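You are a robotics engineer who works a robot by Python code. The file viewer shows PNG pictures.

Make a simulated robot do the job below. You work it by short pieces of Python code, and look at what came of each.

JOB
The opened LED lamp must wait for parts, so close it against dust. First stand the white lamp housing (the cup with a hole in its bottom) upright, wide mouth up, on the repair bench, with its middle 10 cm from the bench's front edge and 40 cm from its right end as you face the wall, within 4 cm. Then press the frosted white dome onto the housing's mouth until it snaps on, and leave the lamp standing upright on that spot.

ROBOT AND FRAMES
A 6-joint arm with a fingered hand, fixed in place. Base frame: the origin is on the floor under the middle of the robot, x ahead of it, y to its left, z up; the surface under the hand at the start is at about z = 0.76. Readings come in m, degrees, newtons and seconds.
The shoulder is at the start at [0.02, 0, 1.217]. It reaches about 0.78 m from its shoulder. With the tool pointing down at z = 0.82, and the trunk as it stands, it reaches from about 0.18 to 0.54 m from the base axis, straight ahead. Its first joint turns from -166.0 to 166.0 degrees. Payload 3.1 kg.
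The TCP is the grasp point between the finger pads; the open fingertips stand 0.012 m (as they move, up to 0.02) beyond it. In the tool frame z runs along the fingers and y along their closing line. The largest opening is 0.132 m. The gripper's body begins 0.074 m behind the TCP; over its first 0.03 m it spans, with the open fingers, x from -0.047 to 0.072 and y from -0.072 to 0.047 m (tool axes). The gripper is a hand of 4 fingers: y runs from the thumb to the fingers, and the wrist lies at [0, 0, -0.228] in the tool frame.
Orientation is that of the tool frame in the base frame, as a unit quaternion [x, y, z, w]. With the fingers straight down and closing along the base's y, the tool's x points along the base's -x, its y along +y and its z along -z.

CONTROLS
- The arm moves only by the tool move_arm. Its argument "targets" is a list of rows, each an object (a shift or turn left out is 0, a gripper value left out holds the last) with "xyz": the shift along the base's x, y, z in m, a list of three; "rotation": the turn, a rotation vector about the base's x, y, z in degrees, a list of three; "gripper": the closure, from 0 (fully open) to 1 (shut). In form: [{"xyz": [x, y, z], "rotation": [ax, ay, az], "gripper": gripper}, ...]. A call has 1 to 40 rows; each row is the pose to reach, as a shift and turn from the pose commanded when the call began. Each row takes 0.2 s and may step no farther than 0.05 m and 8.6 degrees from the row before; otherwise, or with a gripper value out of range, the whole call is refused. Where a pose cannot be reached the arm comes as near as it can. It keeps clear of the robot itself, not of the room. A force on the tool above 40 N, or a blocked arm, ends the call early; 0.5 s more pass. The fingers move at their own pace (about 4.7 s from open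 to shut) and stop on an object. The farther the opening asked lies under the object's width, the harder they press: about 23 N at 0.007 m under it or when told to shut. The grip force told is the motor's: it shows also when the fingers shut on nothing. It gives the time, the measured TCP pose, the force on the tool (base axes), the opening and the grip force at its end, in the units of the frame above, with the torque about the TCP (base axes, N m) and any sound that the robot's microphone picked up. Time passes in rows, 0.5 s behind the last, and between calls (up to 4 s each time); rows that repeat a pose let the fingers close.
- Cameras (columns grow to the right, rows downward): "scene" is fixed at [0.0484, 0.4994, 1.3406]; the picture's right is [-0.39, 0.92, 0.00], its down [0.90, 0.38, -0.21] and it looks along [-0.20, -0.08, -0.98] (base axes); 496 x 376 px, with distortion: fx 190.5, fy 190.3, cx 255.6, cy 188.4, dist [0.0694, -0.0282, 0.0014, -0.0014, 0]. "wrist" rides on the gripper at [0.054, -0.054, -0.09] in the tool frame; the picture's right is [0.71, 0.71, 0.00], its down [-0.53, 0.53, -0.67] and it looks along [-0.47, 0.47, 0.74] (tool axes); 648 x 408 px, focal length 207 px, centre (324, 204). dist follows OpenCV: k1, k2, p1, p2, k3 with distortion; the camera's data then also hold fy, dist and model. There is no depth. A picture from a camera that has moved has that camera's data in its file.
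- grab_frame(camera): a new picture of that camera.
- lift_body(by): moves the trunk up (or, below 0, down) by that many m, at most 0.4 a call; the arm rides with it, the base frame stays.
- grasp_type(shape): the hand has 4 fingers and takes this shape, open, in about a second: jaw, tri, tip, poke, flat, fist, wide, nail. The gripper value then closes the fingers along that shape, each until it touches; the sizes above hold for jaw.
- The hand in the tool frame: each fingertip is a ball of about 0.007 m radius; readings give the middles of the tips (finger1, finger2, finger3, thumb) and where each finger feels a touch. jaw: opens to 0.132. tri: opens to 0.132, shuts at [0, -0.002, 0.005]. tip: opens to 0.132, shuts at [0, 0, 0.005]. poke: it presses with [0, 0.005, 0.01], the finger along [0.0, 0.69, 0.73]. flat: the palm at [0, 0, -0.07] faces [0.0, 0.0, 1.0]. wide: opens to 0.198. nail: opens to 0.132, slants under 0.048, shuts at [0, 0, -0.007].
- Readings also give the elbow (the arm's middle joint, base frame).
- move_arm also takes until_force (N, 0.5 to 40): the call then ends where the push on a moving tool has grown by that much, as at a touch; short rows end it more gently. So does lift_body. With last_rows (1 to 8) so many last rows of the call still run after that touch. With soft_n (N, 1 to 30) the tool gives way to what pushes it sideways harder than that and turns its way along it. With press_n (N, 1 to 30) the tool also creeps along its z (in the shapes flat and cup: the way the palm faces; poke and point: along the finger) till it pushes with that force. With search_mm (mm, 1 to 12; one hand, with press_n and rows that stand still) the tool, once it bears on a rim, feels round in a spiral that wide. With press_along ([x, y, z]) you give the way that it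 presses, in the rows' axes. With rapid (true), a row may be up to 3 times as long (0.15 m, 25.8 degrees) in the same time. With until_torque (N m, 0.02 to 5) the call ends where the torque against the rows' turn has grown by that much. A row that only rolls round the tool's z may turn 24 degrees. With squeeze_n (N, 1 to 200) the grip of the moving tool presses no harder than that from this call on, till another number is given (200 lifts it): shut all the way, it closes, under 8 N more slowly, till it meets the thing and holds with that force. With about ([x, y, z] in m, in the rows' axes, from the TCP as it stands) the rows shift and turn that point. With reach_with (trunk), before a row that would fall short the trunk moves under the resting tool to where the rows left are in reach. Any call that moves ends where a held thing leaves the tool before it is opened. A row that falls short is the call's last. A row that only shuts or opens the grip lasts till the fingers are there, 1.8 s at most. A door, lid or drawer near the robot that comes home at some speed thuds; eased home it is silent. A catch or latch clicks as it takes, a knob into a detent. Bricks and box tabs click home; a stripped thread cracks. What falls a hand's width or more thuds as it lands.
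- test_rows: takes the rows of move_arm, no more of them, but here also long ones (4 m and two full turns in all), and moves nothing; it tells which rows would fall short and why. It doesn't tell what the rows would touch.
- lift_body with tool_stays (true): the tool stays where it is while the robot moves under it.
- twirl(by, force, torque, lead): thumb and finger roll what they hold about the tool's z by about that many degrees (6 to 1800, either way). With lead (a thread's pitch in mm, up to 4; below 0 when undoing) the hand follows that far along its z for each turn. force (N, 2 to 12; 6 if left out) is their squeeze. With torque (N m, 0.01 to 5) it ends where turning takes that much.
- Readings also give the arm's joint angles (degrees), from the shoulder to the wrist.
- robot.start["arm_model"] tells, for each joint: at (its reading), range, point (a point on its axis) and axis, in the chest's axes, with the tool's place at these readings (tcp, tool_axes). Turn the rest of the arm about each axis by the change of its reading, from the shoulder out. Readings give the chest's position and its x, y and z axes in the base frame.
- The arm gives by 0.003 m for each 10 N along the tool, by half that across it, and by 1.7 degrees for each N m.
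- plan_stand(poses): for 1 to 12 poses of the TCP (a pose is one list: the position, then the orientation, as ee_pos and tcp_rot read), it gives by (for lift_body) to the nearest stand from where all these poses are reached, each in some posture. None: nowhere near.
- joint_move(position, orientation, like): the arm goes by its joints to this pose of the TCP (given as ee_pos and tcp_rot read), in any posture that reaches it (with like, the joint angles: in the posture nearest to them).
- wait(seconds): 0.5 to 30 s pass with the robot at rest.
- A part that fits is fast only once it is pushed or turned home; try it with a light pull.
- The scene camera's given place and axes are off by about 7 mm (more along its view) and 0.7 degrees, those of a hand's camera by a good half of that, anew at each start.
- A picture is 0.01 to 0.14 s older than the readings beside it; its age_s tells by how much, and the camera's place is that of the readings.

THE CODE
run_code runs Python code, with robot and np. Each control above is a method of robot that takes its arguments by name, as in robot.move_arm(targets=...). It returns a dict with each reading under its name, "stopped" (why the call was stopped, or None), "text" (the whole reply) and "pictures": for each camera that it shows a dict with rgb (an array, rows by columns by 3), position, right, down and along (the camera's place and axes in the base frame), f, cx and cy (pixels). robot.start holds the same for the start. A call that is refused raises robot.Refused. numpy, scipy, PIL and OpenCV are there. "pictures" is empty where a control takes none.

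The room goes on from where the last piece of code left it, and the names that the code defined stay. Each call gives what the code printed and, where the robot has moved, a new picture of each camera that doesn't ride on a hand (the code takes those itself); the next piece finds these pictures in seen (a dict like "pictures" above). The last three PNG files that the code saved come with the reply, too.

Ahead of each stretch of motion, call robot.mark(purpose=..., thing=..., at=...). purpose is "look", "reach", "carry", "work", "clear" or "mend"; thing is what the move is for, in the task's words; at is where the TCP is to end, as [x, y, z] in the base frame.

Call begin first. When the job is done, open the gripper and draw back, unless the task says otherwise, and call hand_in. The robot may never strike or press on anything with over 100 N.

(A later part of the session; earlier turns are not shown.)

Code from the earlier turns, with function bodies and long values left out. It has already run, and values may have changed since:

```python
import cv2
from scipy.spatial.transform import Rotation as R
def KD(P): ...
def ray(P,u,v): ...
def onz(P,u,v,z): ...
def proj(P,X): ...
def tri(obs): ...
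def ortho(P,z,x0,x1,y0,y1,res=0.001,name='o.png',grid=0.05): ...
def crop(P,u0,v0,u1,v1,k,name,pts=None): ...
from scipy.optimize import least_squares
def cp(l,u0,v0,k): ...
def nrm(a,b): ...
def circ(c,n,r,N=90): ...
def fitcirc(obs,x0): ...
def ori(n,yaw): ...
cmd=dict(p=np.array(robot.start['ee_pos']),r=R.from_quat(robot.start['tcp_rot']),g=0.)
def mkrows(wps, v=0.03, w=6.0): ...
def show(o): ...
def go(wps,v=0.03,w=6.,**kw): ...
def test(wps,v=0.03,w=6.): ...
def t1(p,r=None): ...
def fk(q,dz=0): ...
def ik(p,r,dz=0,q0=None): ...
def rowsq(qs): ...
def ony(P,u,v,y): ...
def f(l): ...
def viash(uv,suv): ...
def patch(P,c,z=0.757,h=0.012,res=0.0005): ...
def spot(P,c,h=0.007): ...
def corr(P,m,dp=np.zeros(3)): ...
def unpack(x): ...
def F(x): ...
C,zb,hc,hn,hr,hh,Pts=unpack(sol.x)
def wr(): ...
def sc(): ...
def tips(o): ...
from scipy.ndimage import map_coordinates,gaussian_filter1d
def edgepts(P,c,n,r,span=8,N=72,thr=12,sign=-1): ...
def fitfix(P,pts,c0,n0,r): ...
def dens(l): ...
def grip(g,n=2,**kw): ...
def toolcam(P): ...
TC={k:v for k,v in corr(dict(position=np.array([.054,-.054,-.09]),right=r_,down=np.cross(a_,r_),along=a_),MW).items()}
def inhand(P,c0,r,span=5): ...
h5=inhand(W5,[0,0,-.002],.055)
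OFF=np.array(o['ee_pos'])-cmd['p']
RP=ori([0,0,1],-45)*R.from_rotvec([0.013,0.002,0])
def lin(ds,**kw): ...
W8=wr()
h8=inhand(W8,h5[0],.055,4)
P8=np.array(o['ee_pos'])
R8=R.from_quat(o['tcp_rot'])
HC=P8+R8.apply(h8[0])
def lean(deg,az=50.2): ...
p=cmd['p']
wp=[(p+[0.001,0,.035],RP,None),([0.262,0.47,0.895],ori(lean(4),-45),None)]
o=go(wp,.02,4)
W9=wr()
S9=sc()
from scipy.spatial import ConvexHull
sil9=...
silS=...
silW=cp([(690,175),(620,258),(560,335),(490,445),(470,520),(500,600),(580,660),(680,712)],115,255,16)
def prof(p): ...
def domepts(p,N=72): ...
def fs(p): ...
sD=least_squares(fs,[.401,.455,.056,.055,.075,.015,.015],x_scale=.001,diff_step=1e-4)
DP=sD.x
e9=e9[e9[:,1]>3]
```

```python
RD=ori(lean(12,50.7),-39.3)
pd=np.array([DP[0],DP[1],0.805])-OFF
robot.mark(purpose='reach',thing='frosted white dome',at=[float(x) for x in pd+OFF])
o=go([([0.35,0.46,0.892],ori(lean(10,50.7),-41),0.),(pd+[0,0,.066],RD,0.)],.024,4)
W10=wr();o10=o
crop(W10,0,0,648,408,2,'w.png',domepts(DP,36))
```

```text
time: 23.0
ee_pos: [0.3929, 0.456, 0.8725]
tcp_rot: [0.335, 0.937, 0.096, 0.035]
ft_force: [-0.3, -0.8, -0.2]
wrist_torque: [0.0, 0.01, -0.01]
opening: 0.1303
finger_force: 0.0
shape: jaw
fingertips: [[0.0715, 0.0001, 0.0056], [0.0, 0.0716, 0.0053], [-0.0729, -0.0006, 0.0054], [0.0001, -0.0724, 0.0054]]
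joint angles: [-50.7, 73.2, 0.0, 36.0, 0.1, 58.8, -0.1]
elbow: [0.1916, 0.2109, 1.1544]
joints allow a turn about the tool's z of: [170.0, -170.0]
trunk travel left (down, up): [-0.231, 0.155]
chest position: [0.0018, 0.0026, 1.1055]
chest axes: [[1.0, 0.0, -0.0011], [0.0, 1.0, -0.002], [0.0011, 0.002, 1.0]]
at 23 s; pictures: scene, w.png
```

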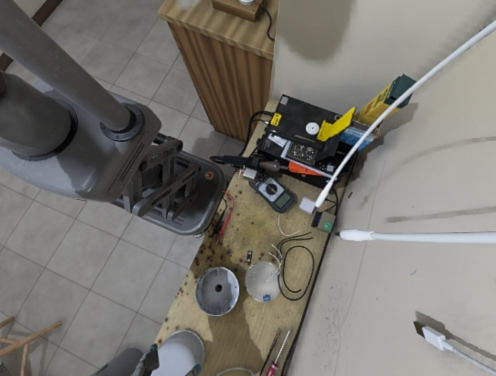

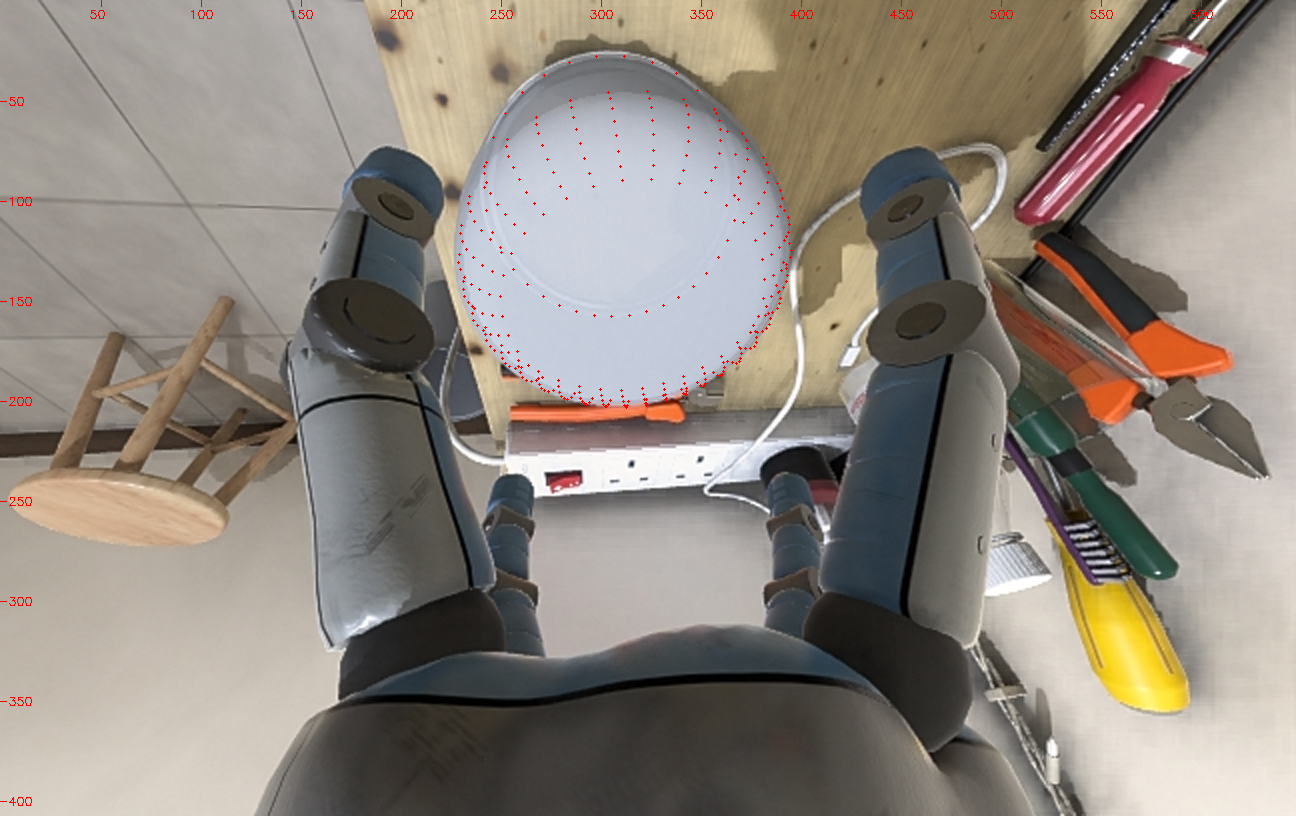

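```python
S10=sc()
def silpts(P,X,span=5,N=60):
    uv=proj(P,X);h=uv[ConvexHull(uv).vertices];h=np.r_[h,h[:1]];s=np.r_[0,np.cumsum(np.linalg.norm(np.diff(h,axis=0),axis=1))]
    t=np.linspace(0,s[-1],N,endpoint=False);q=np.c_[np.interp(t,s,h[:,0]),np.interp(t,s,h[:,1])];T=np.roll(q,-1,0)-np.roll(q,1,0);m=q.mean(0)
    g=P['rgb'].astype(float);g=(g[...,2]-g[...,0])/(g.sum(-1)+1)*500;out=[]
    for p,t in zip(q,T):
        d=np.array([t[1],-t[0]]);d/=np.linalg.norm(d);d*=np.sign(d@(p-m));s=np.arange(-span,span,.1)
        gr=-gaussian_filter1d(map_coordinates(g,(p[:,None]+d[:,None]*s)[::-1],order=1),8,order=1)*10
        if gr.max()>10: out.append(p+d*s[gr.argmax()])
    return np.array(out)
sil10=silpts(W10,domepts(DP))
def fs2(p):
    e=[]
    for P,l,d in((W10,sil10,[0,0,0]),(W9,sil9,[p[7],p[8],0]),(C['S'],silS,[p[9],p[10],0]),(C['W'],silW,[p[11],p[12],0])):
        h=ConvexHull(proj(P,domepts(p[:7])+d)).equations;e+=list((np.array(l)@h[:,:2].T+h[:,2]).max(1))
    return e+list(p[7:]/.002)
sD=least_squares(fs2,np.r_[DP,[.001]*6],x_scale=.001,loss='soft_l1',f_scale=.5);print(sD.x,np.median(abs(sD.fun)));DP2=sD.x[:7]
def tcpof(P,o): return np.array(P['position'])-R.from_quat(o['tcp_rot']).apply(TC['position'])
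print(tcpof(W10,o10),o10['ee_pos'],cmd['p'])
crop(W10,210,10,410,215,5,'w.png',domepts(DP2,36))
```

```text
[0.3923 0.4551 0.0562 0.0586 0.0752 0.0103 0.02   0.0019 0.0007 0.0003
 0.0013 0.0002 0.002 ] 0.22558722917599994
[0.3929 0.4547 0.8729] [0.3929, 0.456, 0.8725] [0.3913 0.4575 0.8712]
at 23 s; pictures: w.png
```

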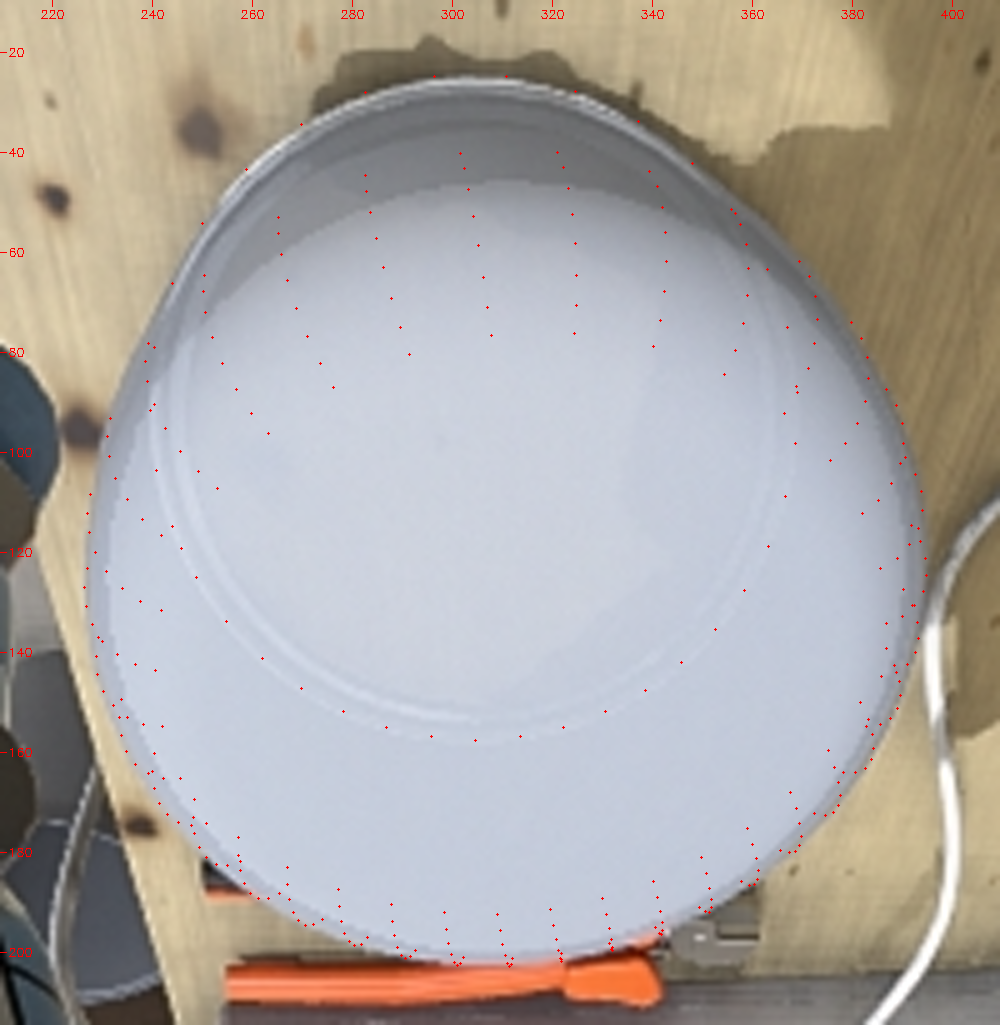

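```python
pd=cmd['p']+[-0.0008,0,-0.066]
robot.mark(purpose='reach',thing='frosted white dome',at=[float(x) for x in pd+OFF])
o=go([(pd,RD,0.)],.015,until_force=4)
W11=wr();o11=o;print(tcpof(W11,o))
crop(W11,0,0,648,408,2,'w.png',domepts(DP2,36))
```

```text
time: 26.2
ee_pos: [0.3918, 0.4552, 0.8064]
tcp_rot: [0.335, 0.937, 0.096, 0.035]
ft_force: [0.0, 0.6, -0.2]
wrist_torque: [0.02, 0.02, 0.01]
opening: 0.1303
finger_force: 0.0
shape: jaw
fingertips: [[0.0715, 0.0001, 0.0056], [0.0, 0.0716, 0.0053], [-0.0729, -0.0006, 0.0054], [0.0001, -0.0724, 0.0054]]
joint angles: [-50.8, 83.1, 0.0, 30.0, 0.1, 54.9, 0.0]
elbow: [0.1969, 0.2148, 1.1077]
joints allow a turn about the tool's z of: [170.0, -170.0]
trunk travel left (down, up): [-0.231, 0.155]
chest position: [0.0018, 0.0026, 1.1055]
chest axes: [[1.0, 0.0, -0.0011], [0.0, 1.0, -0.002], [0.0011, 0.002, 1.0]]
[0.3916 0.4564 0.8068]
at 26 s; pictures: scene, w.png
```

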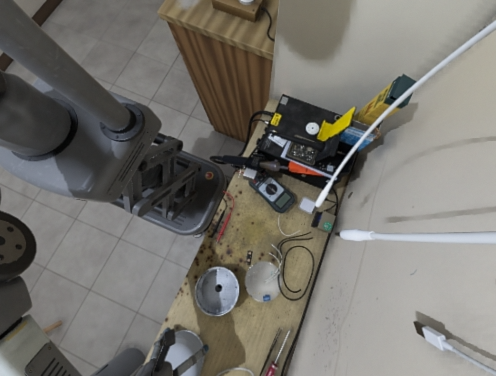

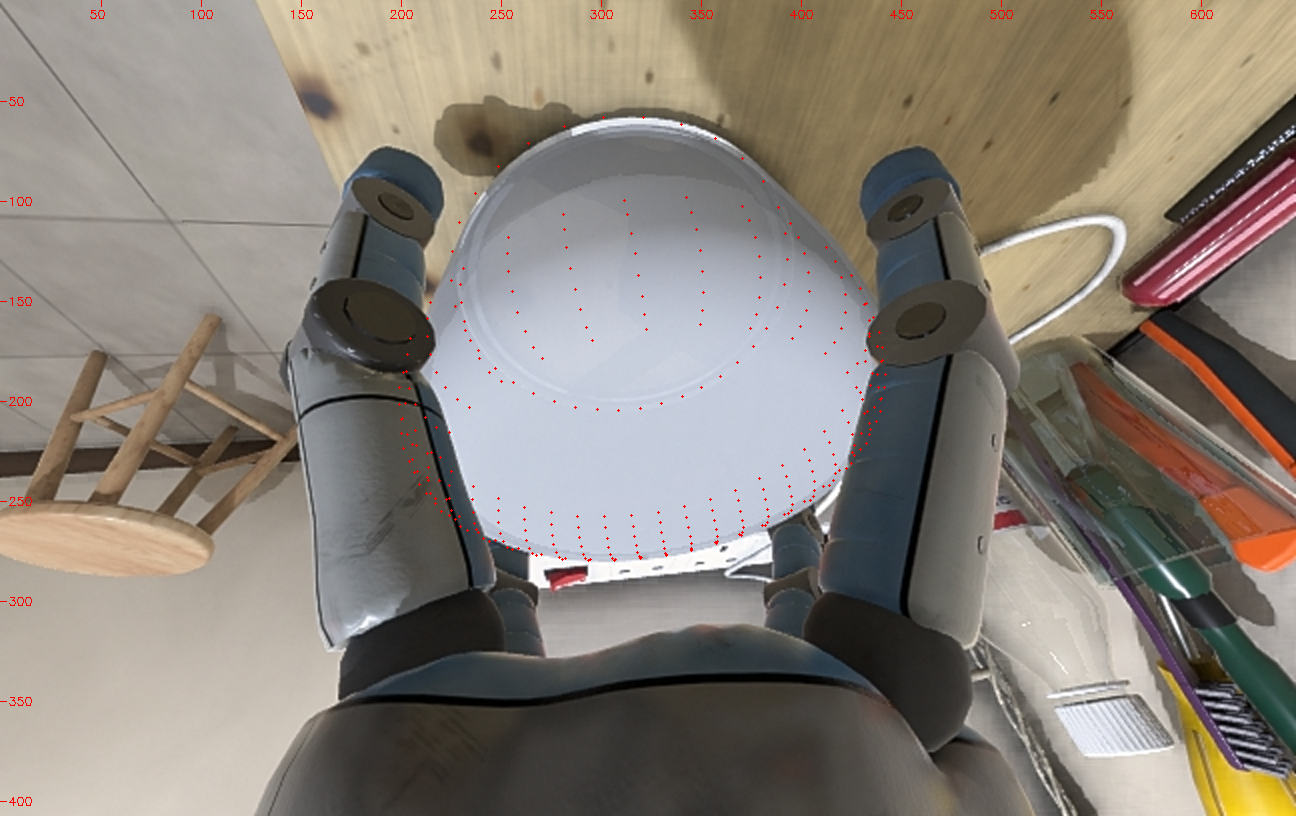

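```python
o=grip(0.3,1,squeeze_n=16)
W12=wr();o12=o;print(tcpof(W12,o))
print(R.from_quat(o['tcp_rot']).apply(o['touch']))
crop(W11,190,40,460,300,4,'w1.png')
crop(W12,190,40,460,300,4,'w.png')
```

```text
time: 27.4
ee_pos: [0.3908, 0.4552, 0.808]
tcp_rot: [0.334, 0.937, 0.096, 0.035]
ft_force: [-0.6, 0.2, 2.5]
mean force: [0.17, -0.08, 0.43]
wrist_torque: [-0.1, 0.07, 0.08]
opening: 0.1091
finger_force: 15.6
shape: jaw
fingertips: [[0.0591, 0.0002, 0.0054], [0.0005, 0.0586, 0.0066], [-0.0589, 0.0002, 0.0066], [0.0, -0.0611, 0.0053]]
touch: [[0.0557, 0.0001, 0.0056], [0.0008, 0.0569, 0.0012], [-0.0553, 0.0, 0.0059], [-0.0008, -0.0578, 0.0075]]
joint angles: [-50.8, 83.1, 0.0, 29.7, 0.0, 55.3, 0.0]
elbow: [0.1969, 0.2148, 1.1077]
joints allow a turn about the tool's z of: [170.0, -170.0]
trunk travel left (down, up): [-0.231, 0.155]
chest position: [0.0017, 0.0025, 1.1055]
chest axes: [[1.0, 0.0, -0.001], [0.0, 1.0, -0.0019], [0.001, 0.0019, 1.0]]
[0.3917 0.456  0.8074]
[[-0.0423  0.0362 -0.0055]
 [ 0.0348  0.0438  0.0104]
 [ 0.0436 -0.0341 -0.0057]
 [-0.0342 -0.0432 -0.0191]]
at 27 s; pictures: scene, w1.png, w.png
```

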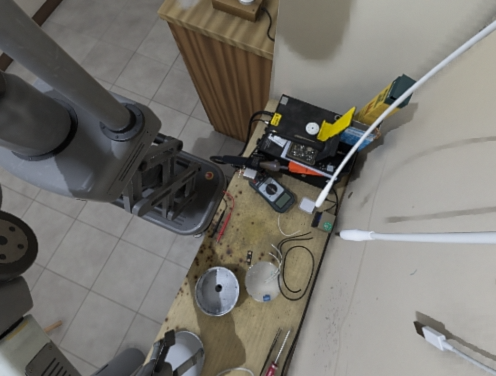

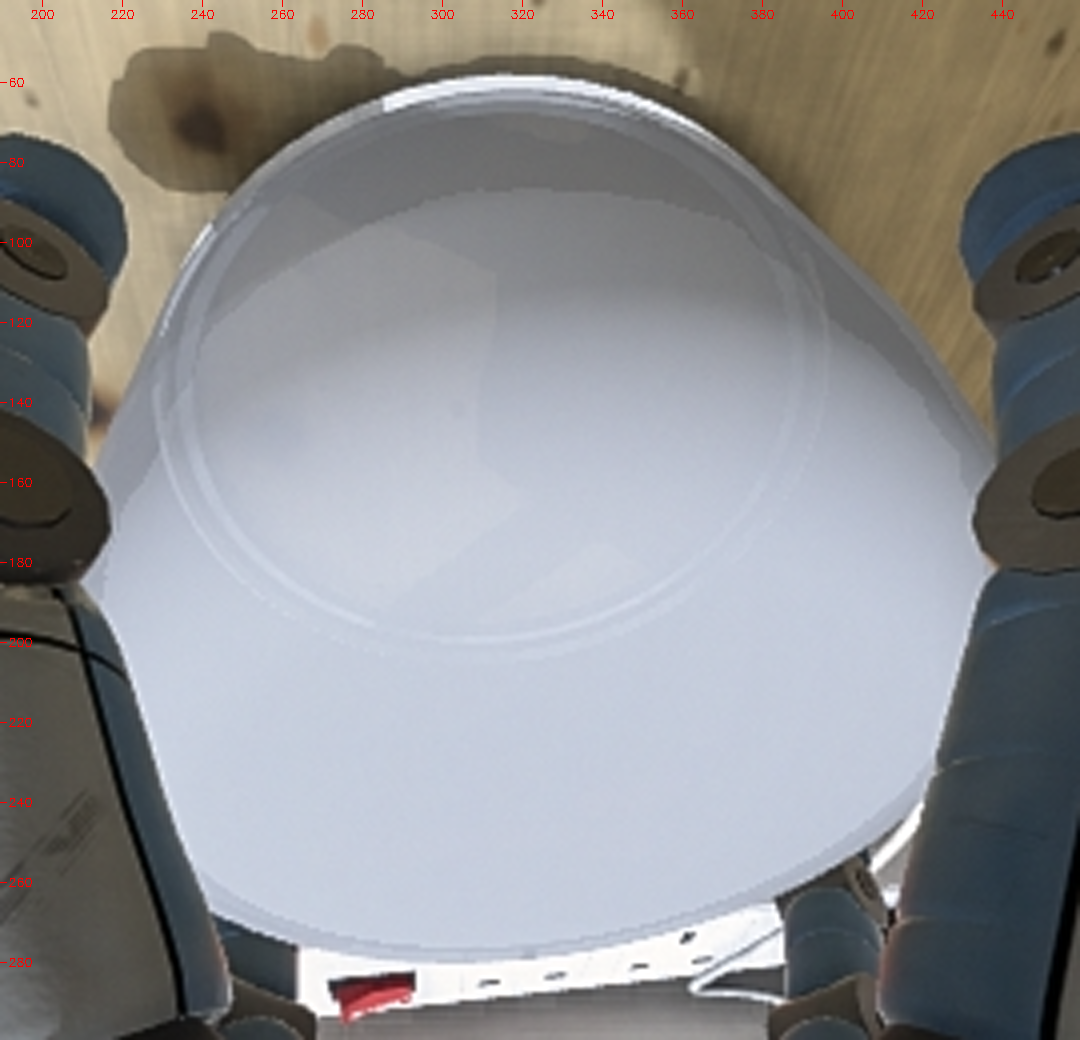

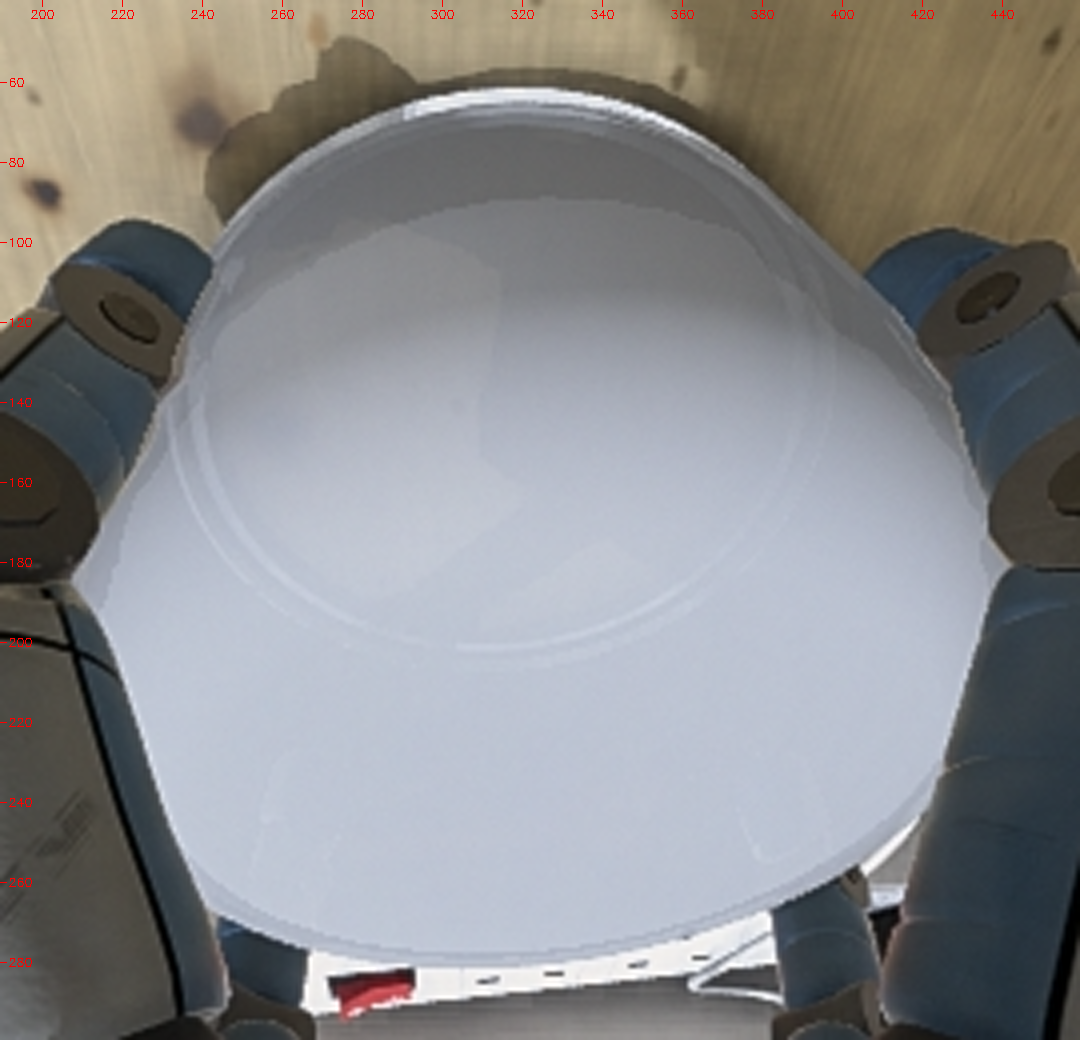

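```python
def ridgepts(P,c,n,r,span=3,N=90,thr=1.2):
    uv=proj(P,circ(c,n,r,N));g=P['rgb'].astype(float).mean(-1);out=[]
    T=np.roll(uv,-1,0)-np.roll(uv,1,0)
    for p,t in zip(uv,T):
        t=t/np.linalg.norm(t);d=np.array([t[1],-t[0]]);s=np.arange(-span-4,span+4,.1)
        v=np.mean([map_coordinates(g,((p+k*t)[:,None]+d[:,None]*s)[::-1],order=1) for k in(-2,-1,0,1,2)],0)
        gr=(gaussian_filter1d(v,6)-gaussian_filter1d(v,20))[40:-40];i=gr.argmax()
        if gr[i]>thr and 0<i<len(gr)-1 and p[1]>uv[:,1].mean()-10: out.append(p+d*s[40+i])
    return np.array(out)
Z=np.array([0,0,1.])
R11=R.from_quat(o11['tcp_rot']);T11=toolcam(W11)
ring11=cp([(186,400),(200,470),(250,550),(330,608),(470,641),(560,635),(660,595),(740,520),(785,430),(797,350)],190,40,4)
print([np.round(np.linalg.norm(onz(W11,*u,.767)[:2]-DP2[:2]),4) for u in ring11])
def flat(P,pts,z):
    X=np.array([onz(P,*u,z)[:2] for u in pts]);s=least_squares(lambda p:np.linalg.norm(X-p[:2],axis=1)-p[2],[*X.mean(0),.05],loss='cauchy',f_scale=.0003);return s.x,np.median(abs(s.fun))
for P in(W9,W10,W11):
    rp=ridgepts(P,[*DP2[:2],.767],Z,.0512,span=2.5)
    sp=edgepts(P,[*DP2[:2],.766],Z,.0557,span=3,thr=20);m=proj(P,[*DP2[:2],.766]);sp=sp[sp[:,1]<m[1]-.55*(m[1]-sp[:,1].min())]
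    for z in(.764,.768):
        f_=flat(P,rp,z);print(len(rp),z,f_,len(sp),np.median([np.linalg.norm(onz(P,*u,z)[:2]-f_[0][:2]) for u in sp]))
```

```text
[np.float64(0.0497), np.float64(0.049), np.float64(0.048), np.float64(0.0471), np.float64(0.0472), np.float64(0.0494), np.float64(0.0509), np.float64(0.051), np.float64(0.0515), np.float64(0.0525)]
51 0.764 (array([0.3933, 0.4555, 0.0512]), np.float64(0.00012693576875960622)) 22 0.05433464491916412
51 0.768 (array([0.3895, 0.4556, 0.0502]), np.float64(0.00012520663632992896)) 22 0.05333928084409968
41 0.764 (array([0.3917, 0.4548, 0.0517]), np.float64(5.966232541609884e-05)) 18 0.055326323684250465
41 0.768 (array([0.3899, 0.4544, 0.0506]), np.float64(5.844888118766017e-05)) 18 0.05413681814953404
17 0.764 (array([0.3909, 0.4566, 0.0517]), np.float64(8.668597208105755e-05)) 13 0.054522532658581764
17 0.768 (array([0.3881, 0.4559, 0.0499]), np.float64(8.375512842538624e-05)) 13 0.05270472291080908
at 27 s; pictures: none, as the robot has not moved
```

```python
def frame(n):
    e1=np.cross(n,[1,0,0]);e1/=np.linalg.norm(e1);return np.c_[e1,np.cross(n,e1),n]
def model(sh,c,n,N=120):
    r2,H,a,b=sh;t=np.linspace(0,np.pi/2,10)
    return np.concatenate([circ(c+n*z,n,r,N) for r,z in [(0.0547,.004)]+list(zip(r2-a+a*np.cos(t),H-b+b*np.sin(t)))])
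def outl(T,X,span=5,N=150):
    uv=proj(T,X);h=uv[ConvexHull(uv).vertices];h=np.r_[h,h[:1]];s=np.r_[0,np.cumsum(np.linalg.norm(np.diff(h,axis=0),axis=1))]
    t=np.linspace(0,s[-1],N,endpoint=False);q=np.c_[np.interp(t,s,h[:,0]),np.interp(t,s,h[:,1])];TT=np.roll(q,-1,0)-np.roll(q,1,0);m=q.mean(0)
    g=T['rgb'].astype(float);ch=(g[...,2]-g[...,0])/(g.sum(-1)+1)*500;lum=g.mean(-1);out=[]
    for p,t in zip(q,TT):
        top=p[1]>240 and 268<p[0]<380
        if not(top or p[1]<100): continue
        d=np.array([t[1],-t[0]]);d/=np.linalg.norm(d);d*=np.sign(d@(p-m));s=np.arange(-span,span,.1)
        gr=gaussian_filter1d(map_coordinates(lum if top else ch,(p[:,None]+d[:,None]*s)[::-1],order=1),7,order=1)*10
        gr=abs(gr) if top else -gr
        if gr.max()>6: out.append(p+d*s[gr.argmax()])
    return np.array(out)
def ringres(T,pts,c,n,r): return np.array([np.linalg.norm(o+d*((c-o)@n)/(d@n)-c)-r for o,d in(ray(T,*u) for u in pts)])/.0007
def hullres(T,X,l):
    h=ConvexHull(proj(T,X)).equations;return (l@h[:,:2].T+h[:,2]).max(1)
n11=R11.inv().apply(Z);c11=R11.inv().apply(np.array([.3909,.4566,.76])-tcpof(W11,o11));sh=DP2[3:7].copy()
T10=toolcam(W10);c10=R11.inv().apply(np.array([.3917,.4548,.76])-tcpof(W10,o10))
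l11=outl(T11,model(sh,c11,n11));
s_=least_squares(lambda s:np.r_[hullres(T11,model(s,c11,n11),l11),.3*hullres(T10,model(s,c10,n11),sil10)],sh,x_scale=.001,loss='soft_l1',f_scale=.5);SH=s_.x;print(SH,np.median(abs(s_.fun)))
def domefit(P,c,n,name=None,useside=True):
    T=toolcam(P)
    for span in(5,3,2):
        l=outl(T,model(SH,c,n),span+1);rp=ridgepts(T,c+n*.004,n,.0517,min(span,3),N=140,thr=.7)
        if not useside: l=l[l[:,1]>200]
        def un(p): v=np.array([p[3],p[4],-1.]);return p[:3],v/np.linalg.norm(v)
        def f(p):
            c,n=un(p);return np.r_[hullres(T,model(SH,c,n),l),ringres(T,rp,c+n*.004,n,.0517)]
        s=least_squares(f,np.r_[c,n[:2]/-n[2]],x_scale=[.001]*3+[.02]*2,loss='cauchy',f_scale=.4);c,n=un(s.x)
    if name: crop(T,190,30,460,300,4,name,np.r_[circ(c+n*.004,n,.0517,60),circ(c+n*.004,n,.0547,60)])
    print('dome',c,n,len(l),len(rp),round(np.median(abs(s.fun)),2));return c,n
print(c11,n11);d11=domefit(W11,c11,n11)
d12=domefit(W12,c11+[0,.002,0],n11,'w.png');print(R11.apply(d12[0]),R11.apply(d12[1]))
```

```text
[0.0589 0.076  0.0099 0.0288] 0.3415313753410714
[ 0.0007 -0.0098  0.0458] [-0.0013  0.2032 -0.9791]
dome [ 0.0007 -0.0101  0.0459] [ 0.0055  0.207  -0.9783] 61 82 0.14
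dome [ 0.0004 -0.008   0.0461] [ 0.0057  0.18   -0.9836] 60 80 0.15
[ 0.0008  0.0014 -0.0468] [-0.0204 -0.0138  0.9997]
at 27 s; pictures: w.png
```

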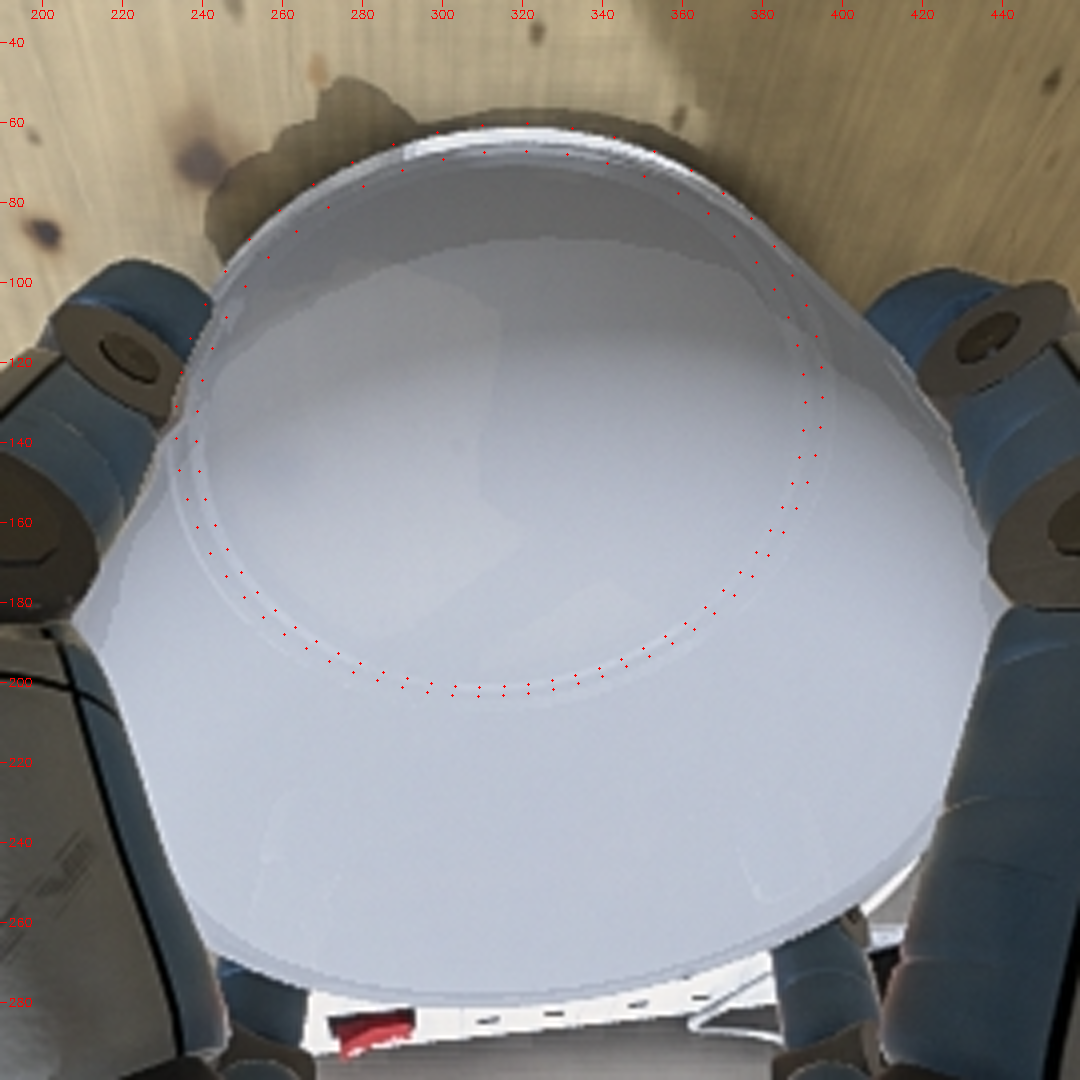

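```python
nb=d11[1]-n11;cb=d11[0]-c11
def level(Rc,nt):
    v=Rc.apply(nt);ax=np.cross(v,Z);return R.from_rotvec(ax/np.linalg.norm(ax)*np.arctan2(np.linalg.norm(ax),v[2]))*Rc
dR=R11*RD.inv();print(dR.as_rotvec(degrees=True))
RH=dR.inv()*level(R11,d12[1]-nb)
HCc=np.array([0.2133,0.4746,0.8122])-np.array([0.0019,-0.0014,0])
pp=HCc+[0,0,.02]-(dR*RH).apply(d12[0]-cb);p=cmd['p'];print(pp)
wp=[(p+[-.002,0,.03],RD,None),(p+[-.04,.004,.078],RH,None),(pp+[.04,-.003,.009],RH,None),(pp,RH,None)]
rows,_=mkrows(wp,.02,4);t=robot.test_rows(targets=rows)['text'];print(t)
if t.startswith('every'):
    robot.mark(purpose='carry',thing='frosted white dome',at=[float(x) for x in pp+OFF-[0,0,.02]])
    o=go(wp,.02,4);o13=o
    W13=wr();S13=sc();d13=domefit(W13,*d12)
    R13=R.from_quat(o['tcp_rot']);print(tcpof(W13,o),R13.apply(d13[0]-cb),R13.apply(d13[1]-nb))
    crop(W13,190,10,460,280,4,'w.png',circ(HC,Z,.055,60))
    crop(S13,150,240,290,376,7,'s.png',circ(HC,Z,.055,40))
```

```text
[-0.2583  0.1176 -0.054 ]
[0.2113 0.4754 0.8789]
every row is in reach
fingertips at the last pose, as now bent (base frame): [[0.167, 0.512, 0.874], [0.25, 0.519, 0.885], [0.259, 0.437, 0.874], [0.175, 0.428, 0.863]]
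time: 30.9
ee_pos: [0.2121, 0.4729, 0.8803]
tcp_rot: [0.336, 0.938, 0.085, 0.031]
ft_force: [1.2, 0.4, 0.1]
wrist_torque: [-0.02, 0.0, 0.01]
opening: 0.1086
finger_force: 16.2
shape: jaw
fingertips: [[0.0591, 0.0002, 0.0054], [0.0005, 0.0586, 0.0066], [-0.0589, 0.0002, 0.0066], [0.0, -0.0611, 0.0053]]
touch: [[0.0566, 0.0001, 0.0065], [-0.0004, 0.0581, 0.001], [-0.0548, 0.0003, 0.0061], [0.001, -0.0569, 0.0072]]
joint angles: [-69.4, 52.1, 0.0, 76.5, -4.9, 41.4, 22.1]
elbow: [0.1046, 0.2206, 1.2527]
joints allow a turn about the tool's z of: [150.0, -190.0]
trunk travel left (down, up): [-0.231, 0.155]
chest position: [0.0003, 0.0025, 1.1057]
chest axes: [[1.0, 0.0, -0.0006], [0.0, 1.0, -0.002], [0.0006, 0.002, 1.0]]
dome [ 0.0021 -0.0096  0.0452] [ 0.0287  0.1551 -0.9875] 39 71 0.18
[0.213  0.4735 0.8808] [-0.0023  0.0005 -0.046 ] [-0.0363 -0.008   0.9994]
at 31 s; pictures: scene, w.png, s.png
```

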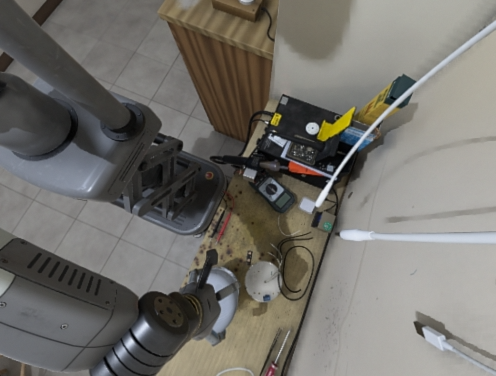

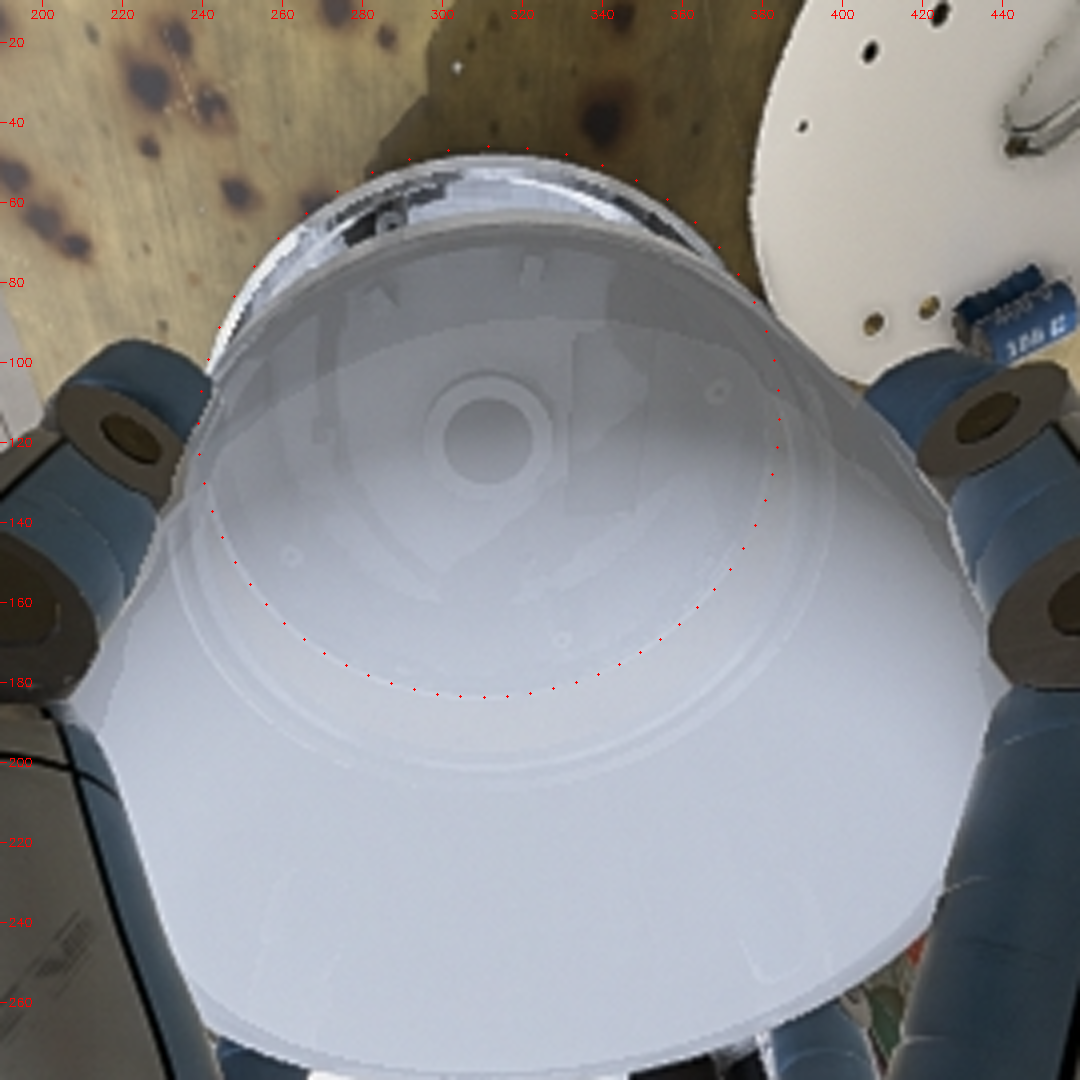

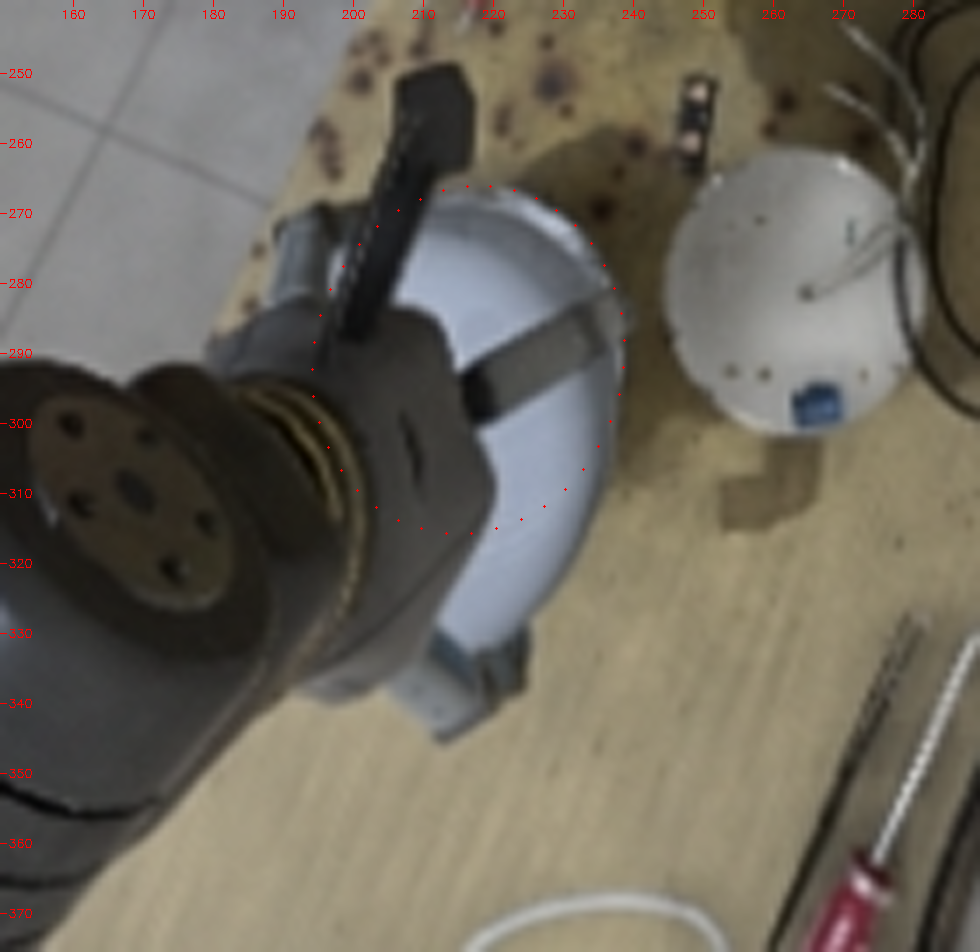

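```python
def avg(n=5):
    Ps=[wr() for _ in range(n)];Q=dict(Ps[0]);Q['rgb']=np.mean([P['rgb'] for P in Ps],0).round().astype(np.uint8);return Q
W13=avg()
a11=domefit(W11,c11,n11,useside=False);a12=domefit(W12,*d12,useside=False);a13=domefit(W13,*d12,useside=False)
nb2=a11[1]-n11;cb2=a11[0]-c11
for a in(a12,a13):print(R13.apply(a[0]-cb2),R13.apply(a[1]-nb2))
def housefit(P,c0):
    e=edgepts(P,c0,Z,.055,3,N=140,thr=10);m=proj(P,c0);e=e[(e[:,1]<m[1]-38)|((e[:,0]<280)&(e[:,1]<m[1]-22))]
    rp=ridgepts(P,c0,Z,.0545,2,N=140,thr=.6);rp=rp[rp[:,1]>m[1]+25]
    s=least_squares(lambda c:np.r_[ringres(P,e,c,Z,.055),ringres(P,rp,c,Z,.0543)],c0,x_scale=.001,loss='cauchy',f_scale=.4);print('house',len(e),len(rp),s.x,np.median(abs(s.fun)));return s.x
H13=housefit(W13,HC+[.001,0,0]);t13=tcpof(W13,o13);print(H13-t13)
hz=tri([(W8,326,180.5),(W9,326,52.5)]);print(hz, onz(W8,326,180.5,.7955)-tcpof(W8,dict(tcp_rot=R8.as_quat())),R8.apply(h8[0]),onz(W13,311.7,119.7,.7955)-t13)
Q=dict(W13);g=W13['rgb'].astype(float).mean(-1);hp=np.clip(128+12*(g-cv2.GaussianBlur(g,(0,0),4)),0,255).astype(np.uint8);Q['rgb']=np.dstack([hp]*3)
crop(toolcam(Q),190,10,460,290,4,'w1.png',np.r_[circ(a13[0]+a13[1]*.004,a13[1],.0517,60),circ(a13[0]+a13[1]*.004,a13[1],.0547,60),R13.inv().apply(circ(H13,Z,.055,60)-t13)])
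```

```text
dome [ 0.0009 -0.0102  0.0459] [ 0.0104  0.2042 -0.9789] 23 81 0.11
dome [ 0.0006 -0.0081  0.0461] [ 0.0104  0.1789 -0.9838] 24 80 0.14
dome [ 0.0051 -0.0105  0.043 ] [ 0.0661  0.1732 -0.9827] 22 67 0.16
[ 0.0002  0.0008 -0.0466] [-0.0012 -0.0019  1.    ]
[-0.0052  0.0014 -0.044 ] [-0.0477  0.0293  0.9978]
house 48 49 [0.2139 0.4745 0.8125] 0.0977103662914286
[ 0.0009  0.001  -0.0683]
(array([0.2137, 0.4742, 0.7914]), [0.0004, 0.0004]) [-0.0012  0.0005 -0.0142] [0.0018 0.0009 0.0039] [-0.0019  0.0004 -0.0853]
at 31 s; pictures: w1.png
```

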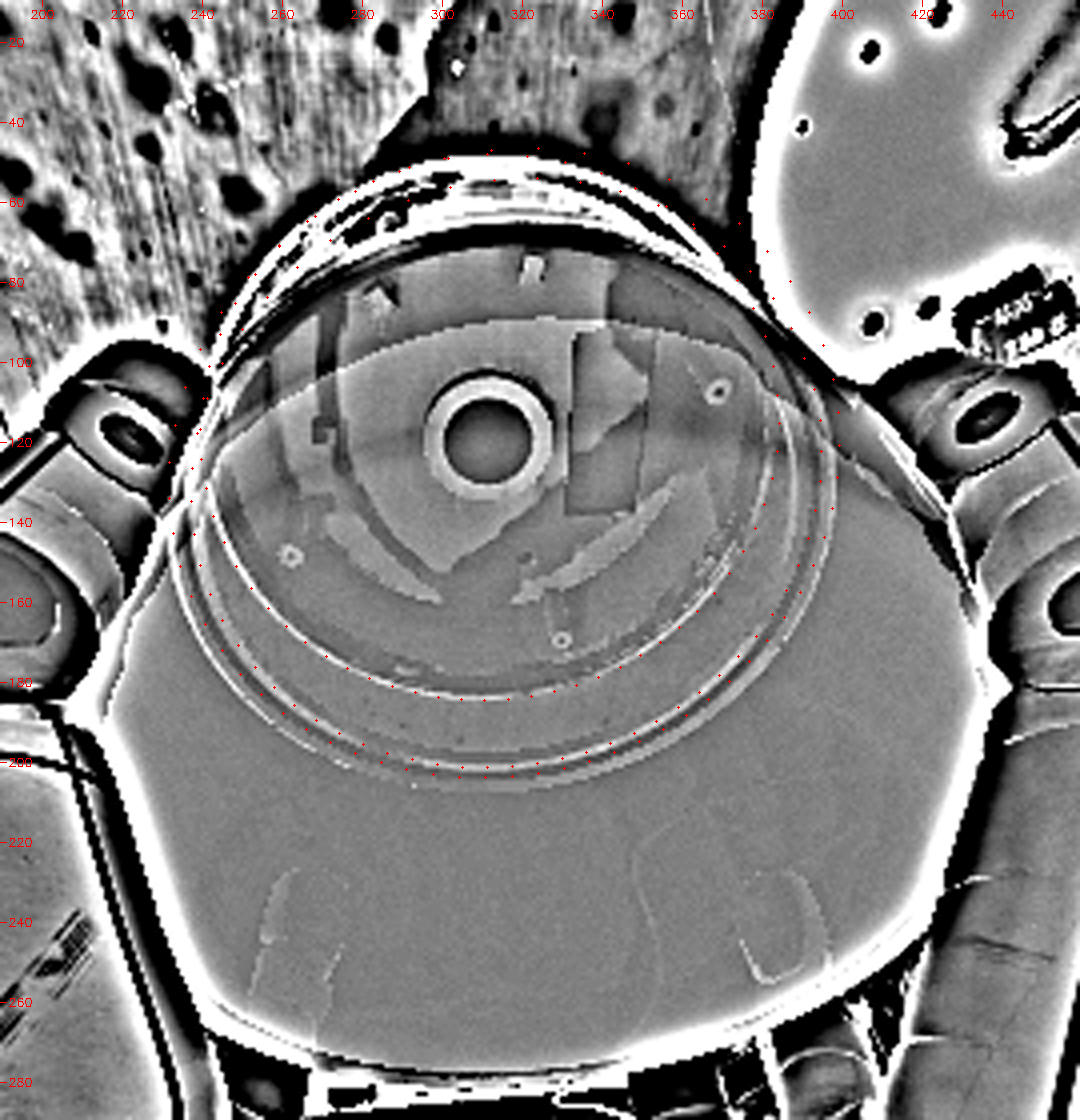

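```python
def hpf(P,k=14):
    g=P['rgb'].astype(float).mean(-1);return np.clip(128+k*(cv2.GaussianBlur(g,(0,0),.5)-cv2.GaussianBlur(g,(0,0),3)),0,255).astype(np.uint8)
Q=dict(W13);Q['rgb']=np.dstack([hpf(W12),hpf(W13),hpf(W13)]);crop(Q,210,40,430,290,5,'w1.png')
def domefit2(P,c,n):
    T=toolcam(P)
    for span in(1.6,1.3):
        l=outl(T,model(SH,c,n),2);l=l[l[:,1]>200];rp=ridgepts(T,c+n*.004,n,.0517,span,N=200,thr=.5)
        def un(p): v=np.array([p[3],p[4],-1.]);return p[:3],v/np.linalg.norm(v)
        def f(p):
            c,n=un(p);return np.r_[hullres(T,model(SH,c,n),l),ringres(T,rp,c+n*.004,n,.0517)]
        s=least_squares(f,np.r_[c,n[:2]/-n[2]],x_scale=[.001]*3+[.02]*2,loss='cauchy',f_scale=.4);c,n=un(s.x)
    print('dome',c,n,len(l),len(rp),round(np.median(abs(s.fun)),2));return c,n
b11=domefit2(W11,*d11);b12=domefit2(W12,*d12);b13=domefit2(W13,*d12)
nb2=b11[1]-n11;cb2=b11[0]-c11
for a in(b12,b13):print(R13.apply(a[0]-cb2),R13.apply(a[1]-nb2))
```

```text
dome [ 0.0008 -0.0101  0.0459] [ 0.008   0.2056 -0.9786] 23 118 0.1
dome [ 0.0004 -0.008   0.0462] [ 0.0089  0.1796 -0.9837] 23 114 0.13
dome [ 0.0014 -0.0087  0.0456] [ 0.018   0.1687 -0.9855] 23 103 0.07
[ 0.0002  0.0008 -0.0467] [-0.0024 -0.0019  1.0001]
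[-0.0011  0.0007 -0.0462] [-0.0164 -0.0046  0.9999]
at 31 s; pictures: w1.png
```

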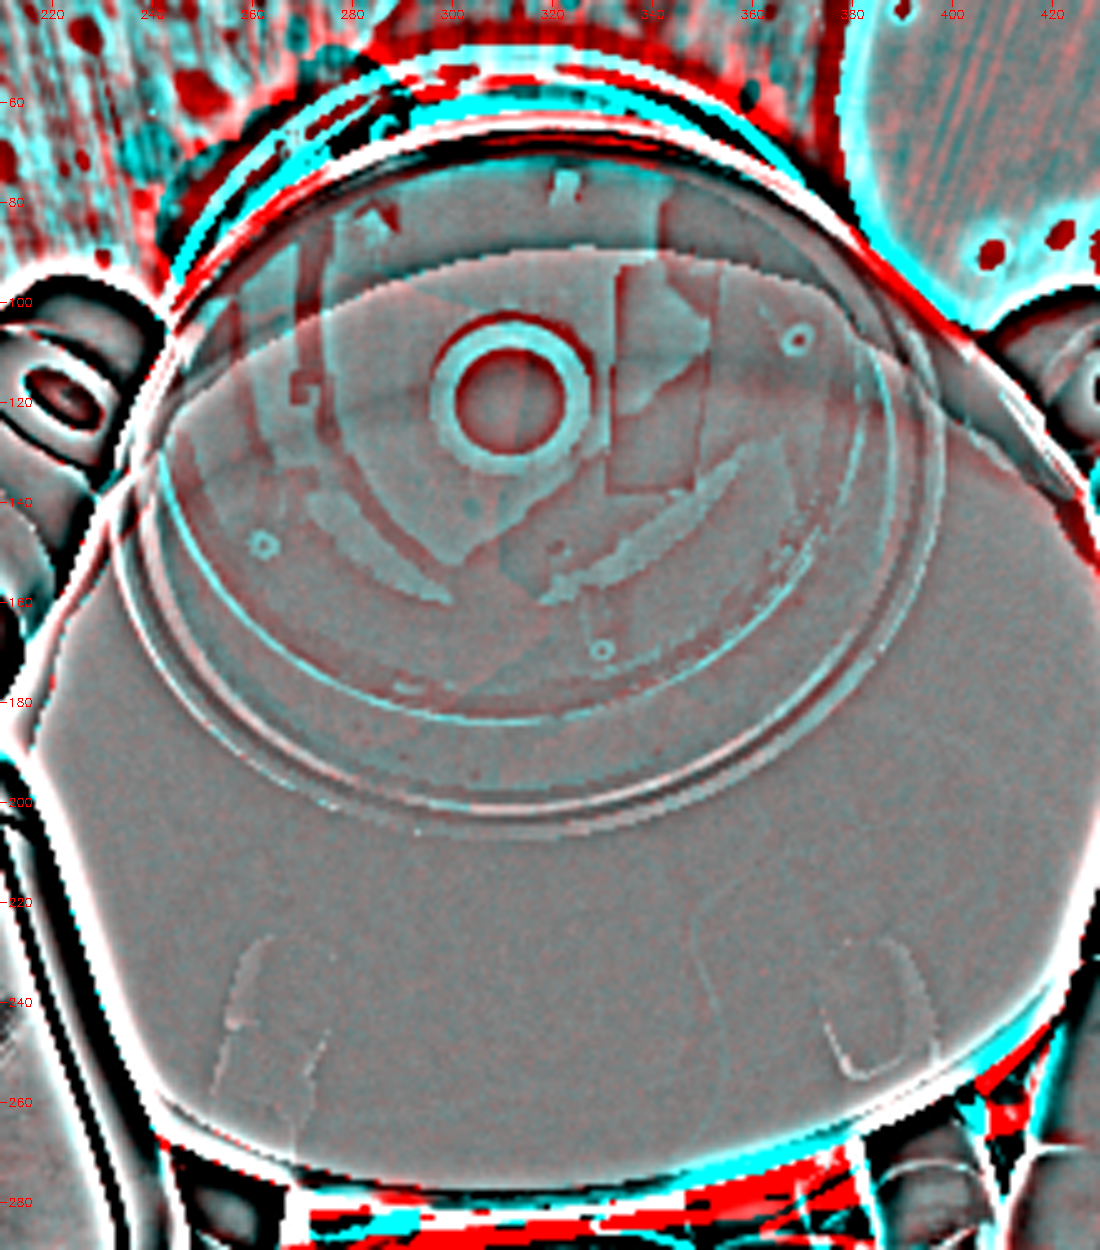

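```python
robot.mark(purpose='carry',thing='frosted white dome',at=[0.213,0.474,0.855])
pb=cmd['p'].copy()+[.0003,0,0]
o=lin([[.0003,0,-d] for d in [.005,.01,.014,.017]+list(np.arange(.018,.0305,.001))],until_force=3)
o14=o;W14=avg();S14=sc();t14=tcpof(W14,o);print(t14)
b14=domefit2(W14,*d12)
crop(W14,190,10,460,280,4,'w.png')
Q=dict(W14);Q['rgb']=np.dstack([hpf(W14)]*3);crop(Q,210,40,430,290,5,'w1.png',np.r_[circ(H13,Z,.055,40),[[H13[0],H13[1],.7914]]])
```

```text
time: 33.9
ee_pos: [0.2111, 0.4736, 0.8565]
tcp_rot: [0.336, 0.938, 0.085, 0.03]
ft_force: [0.1, 0.0, 1.8]
wrist_torque: [-0.03, 0.01, 0.0]
opening: 0.1082
finger_force: 15.5
shape: jaw
fingertips: [[0.0591, 0.0002, 0.0054], [0.0005, 0.0586, 0.0066], [-0.0589, 0.0002, 0.0066], [0.0, -0.0611, 0.0053]]
touch: [[0.0556, -0.0001, 0.0061], [0.0002, 0.056, 0.001], [-0.0546, 0.0, 0.0051], [-0.0006, -0.057, 0.0074]]
joint angles: [-69.3, 55.0, 0.0, 76.4, -5.2, 38.7, 22.4]
elbow: [0.1035, 0.2264, 1.2378]
joints allow a turn about the tool's z of: [150.0, -190.0]
trunk travel left (down, up): [-0.231, 0.154]
chest position: [0.0003, 0.0025, 1.1057]
chest axes: [[1.0, 0.0, -0.0005], [0.0, 1.0, -0.002], [0.0005, 0.002, 1.0]]
stopped in row 13: the force on the tool changed by as much as was asked; the commanded pose now lies on the row's line, as far along as the tool got
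[0.2132 0.4713 0.8577]
dome [ 0.0003 -0.0069  0.046 ] [-0.0002  0.1964 -0.9805] 24 103 0.12
at 34 s; pictures: scene, w.png, w1.png
```

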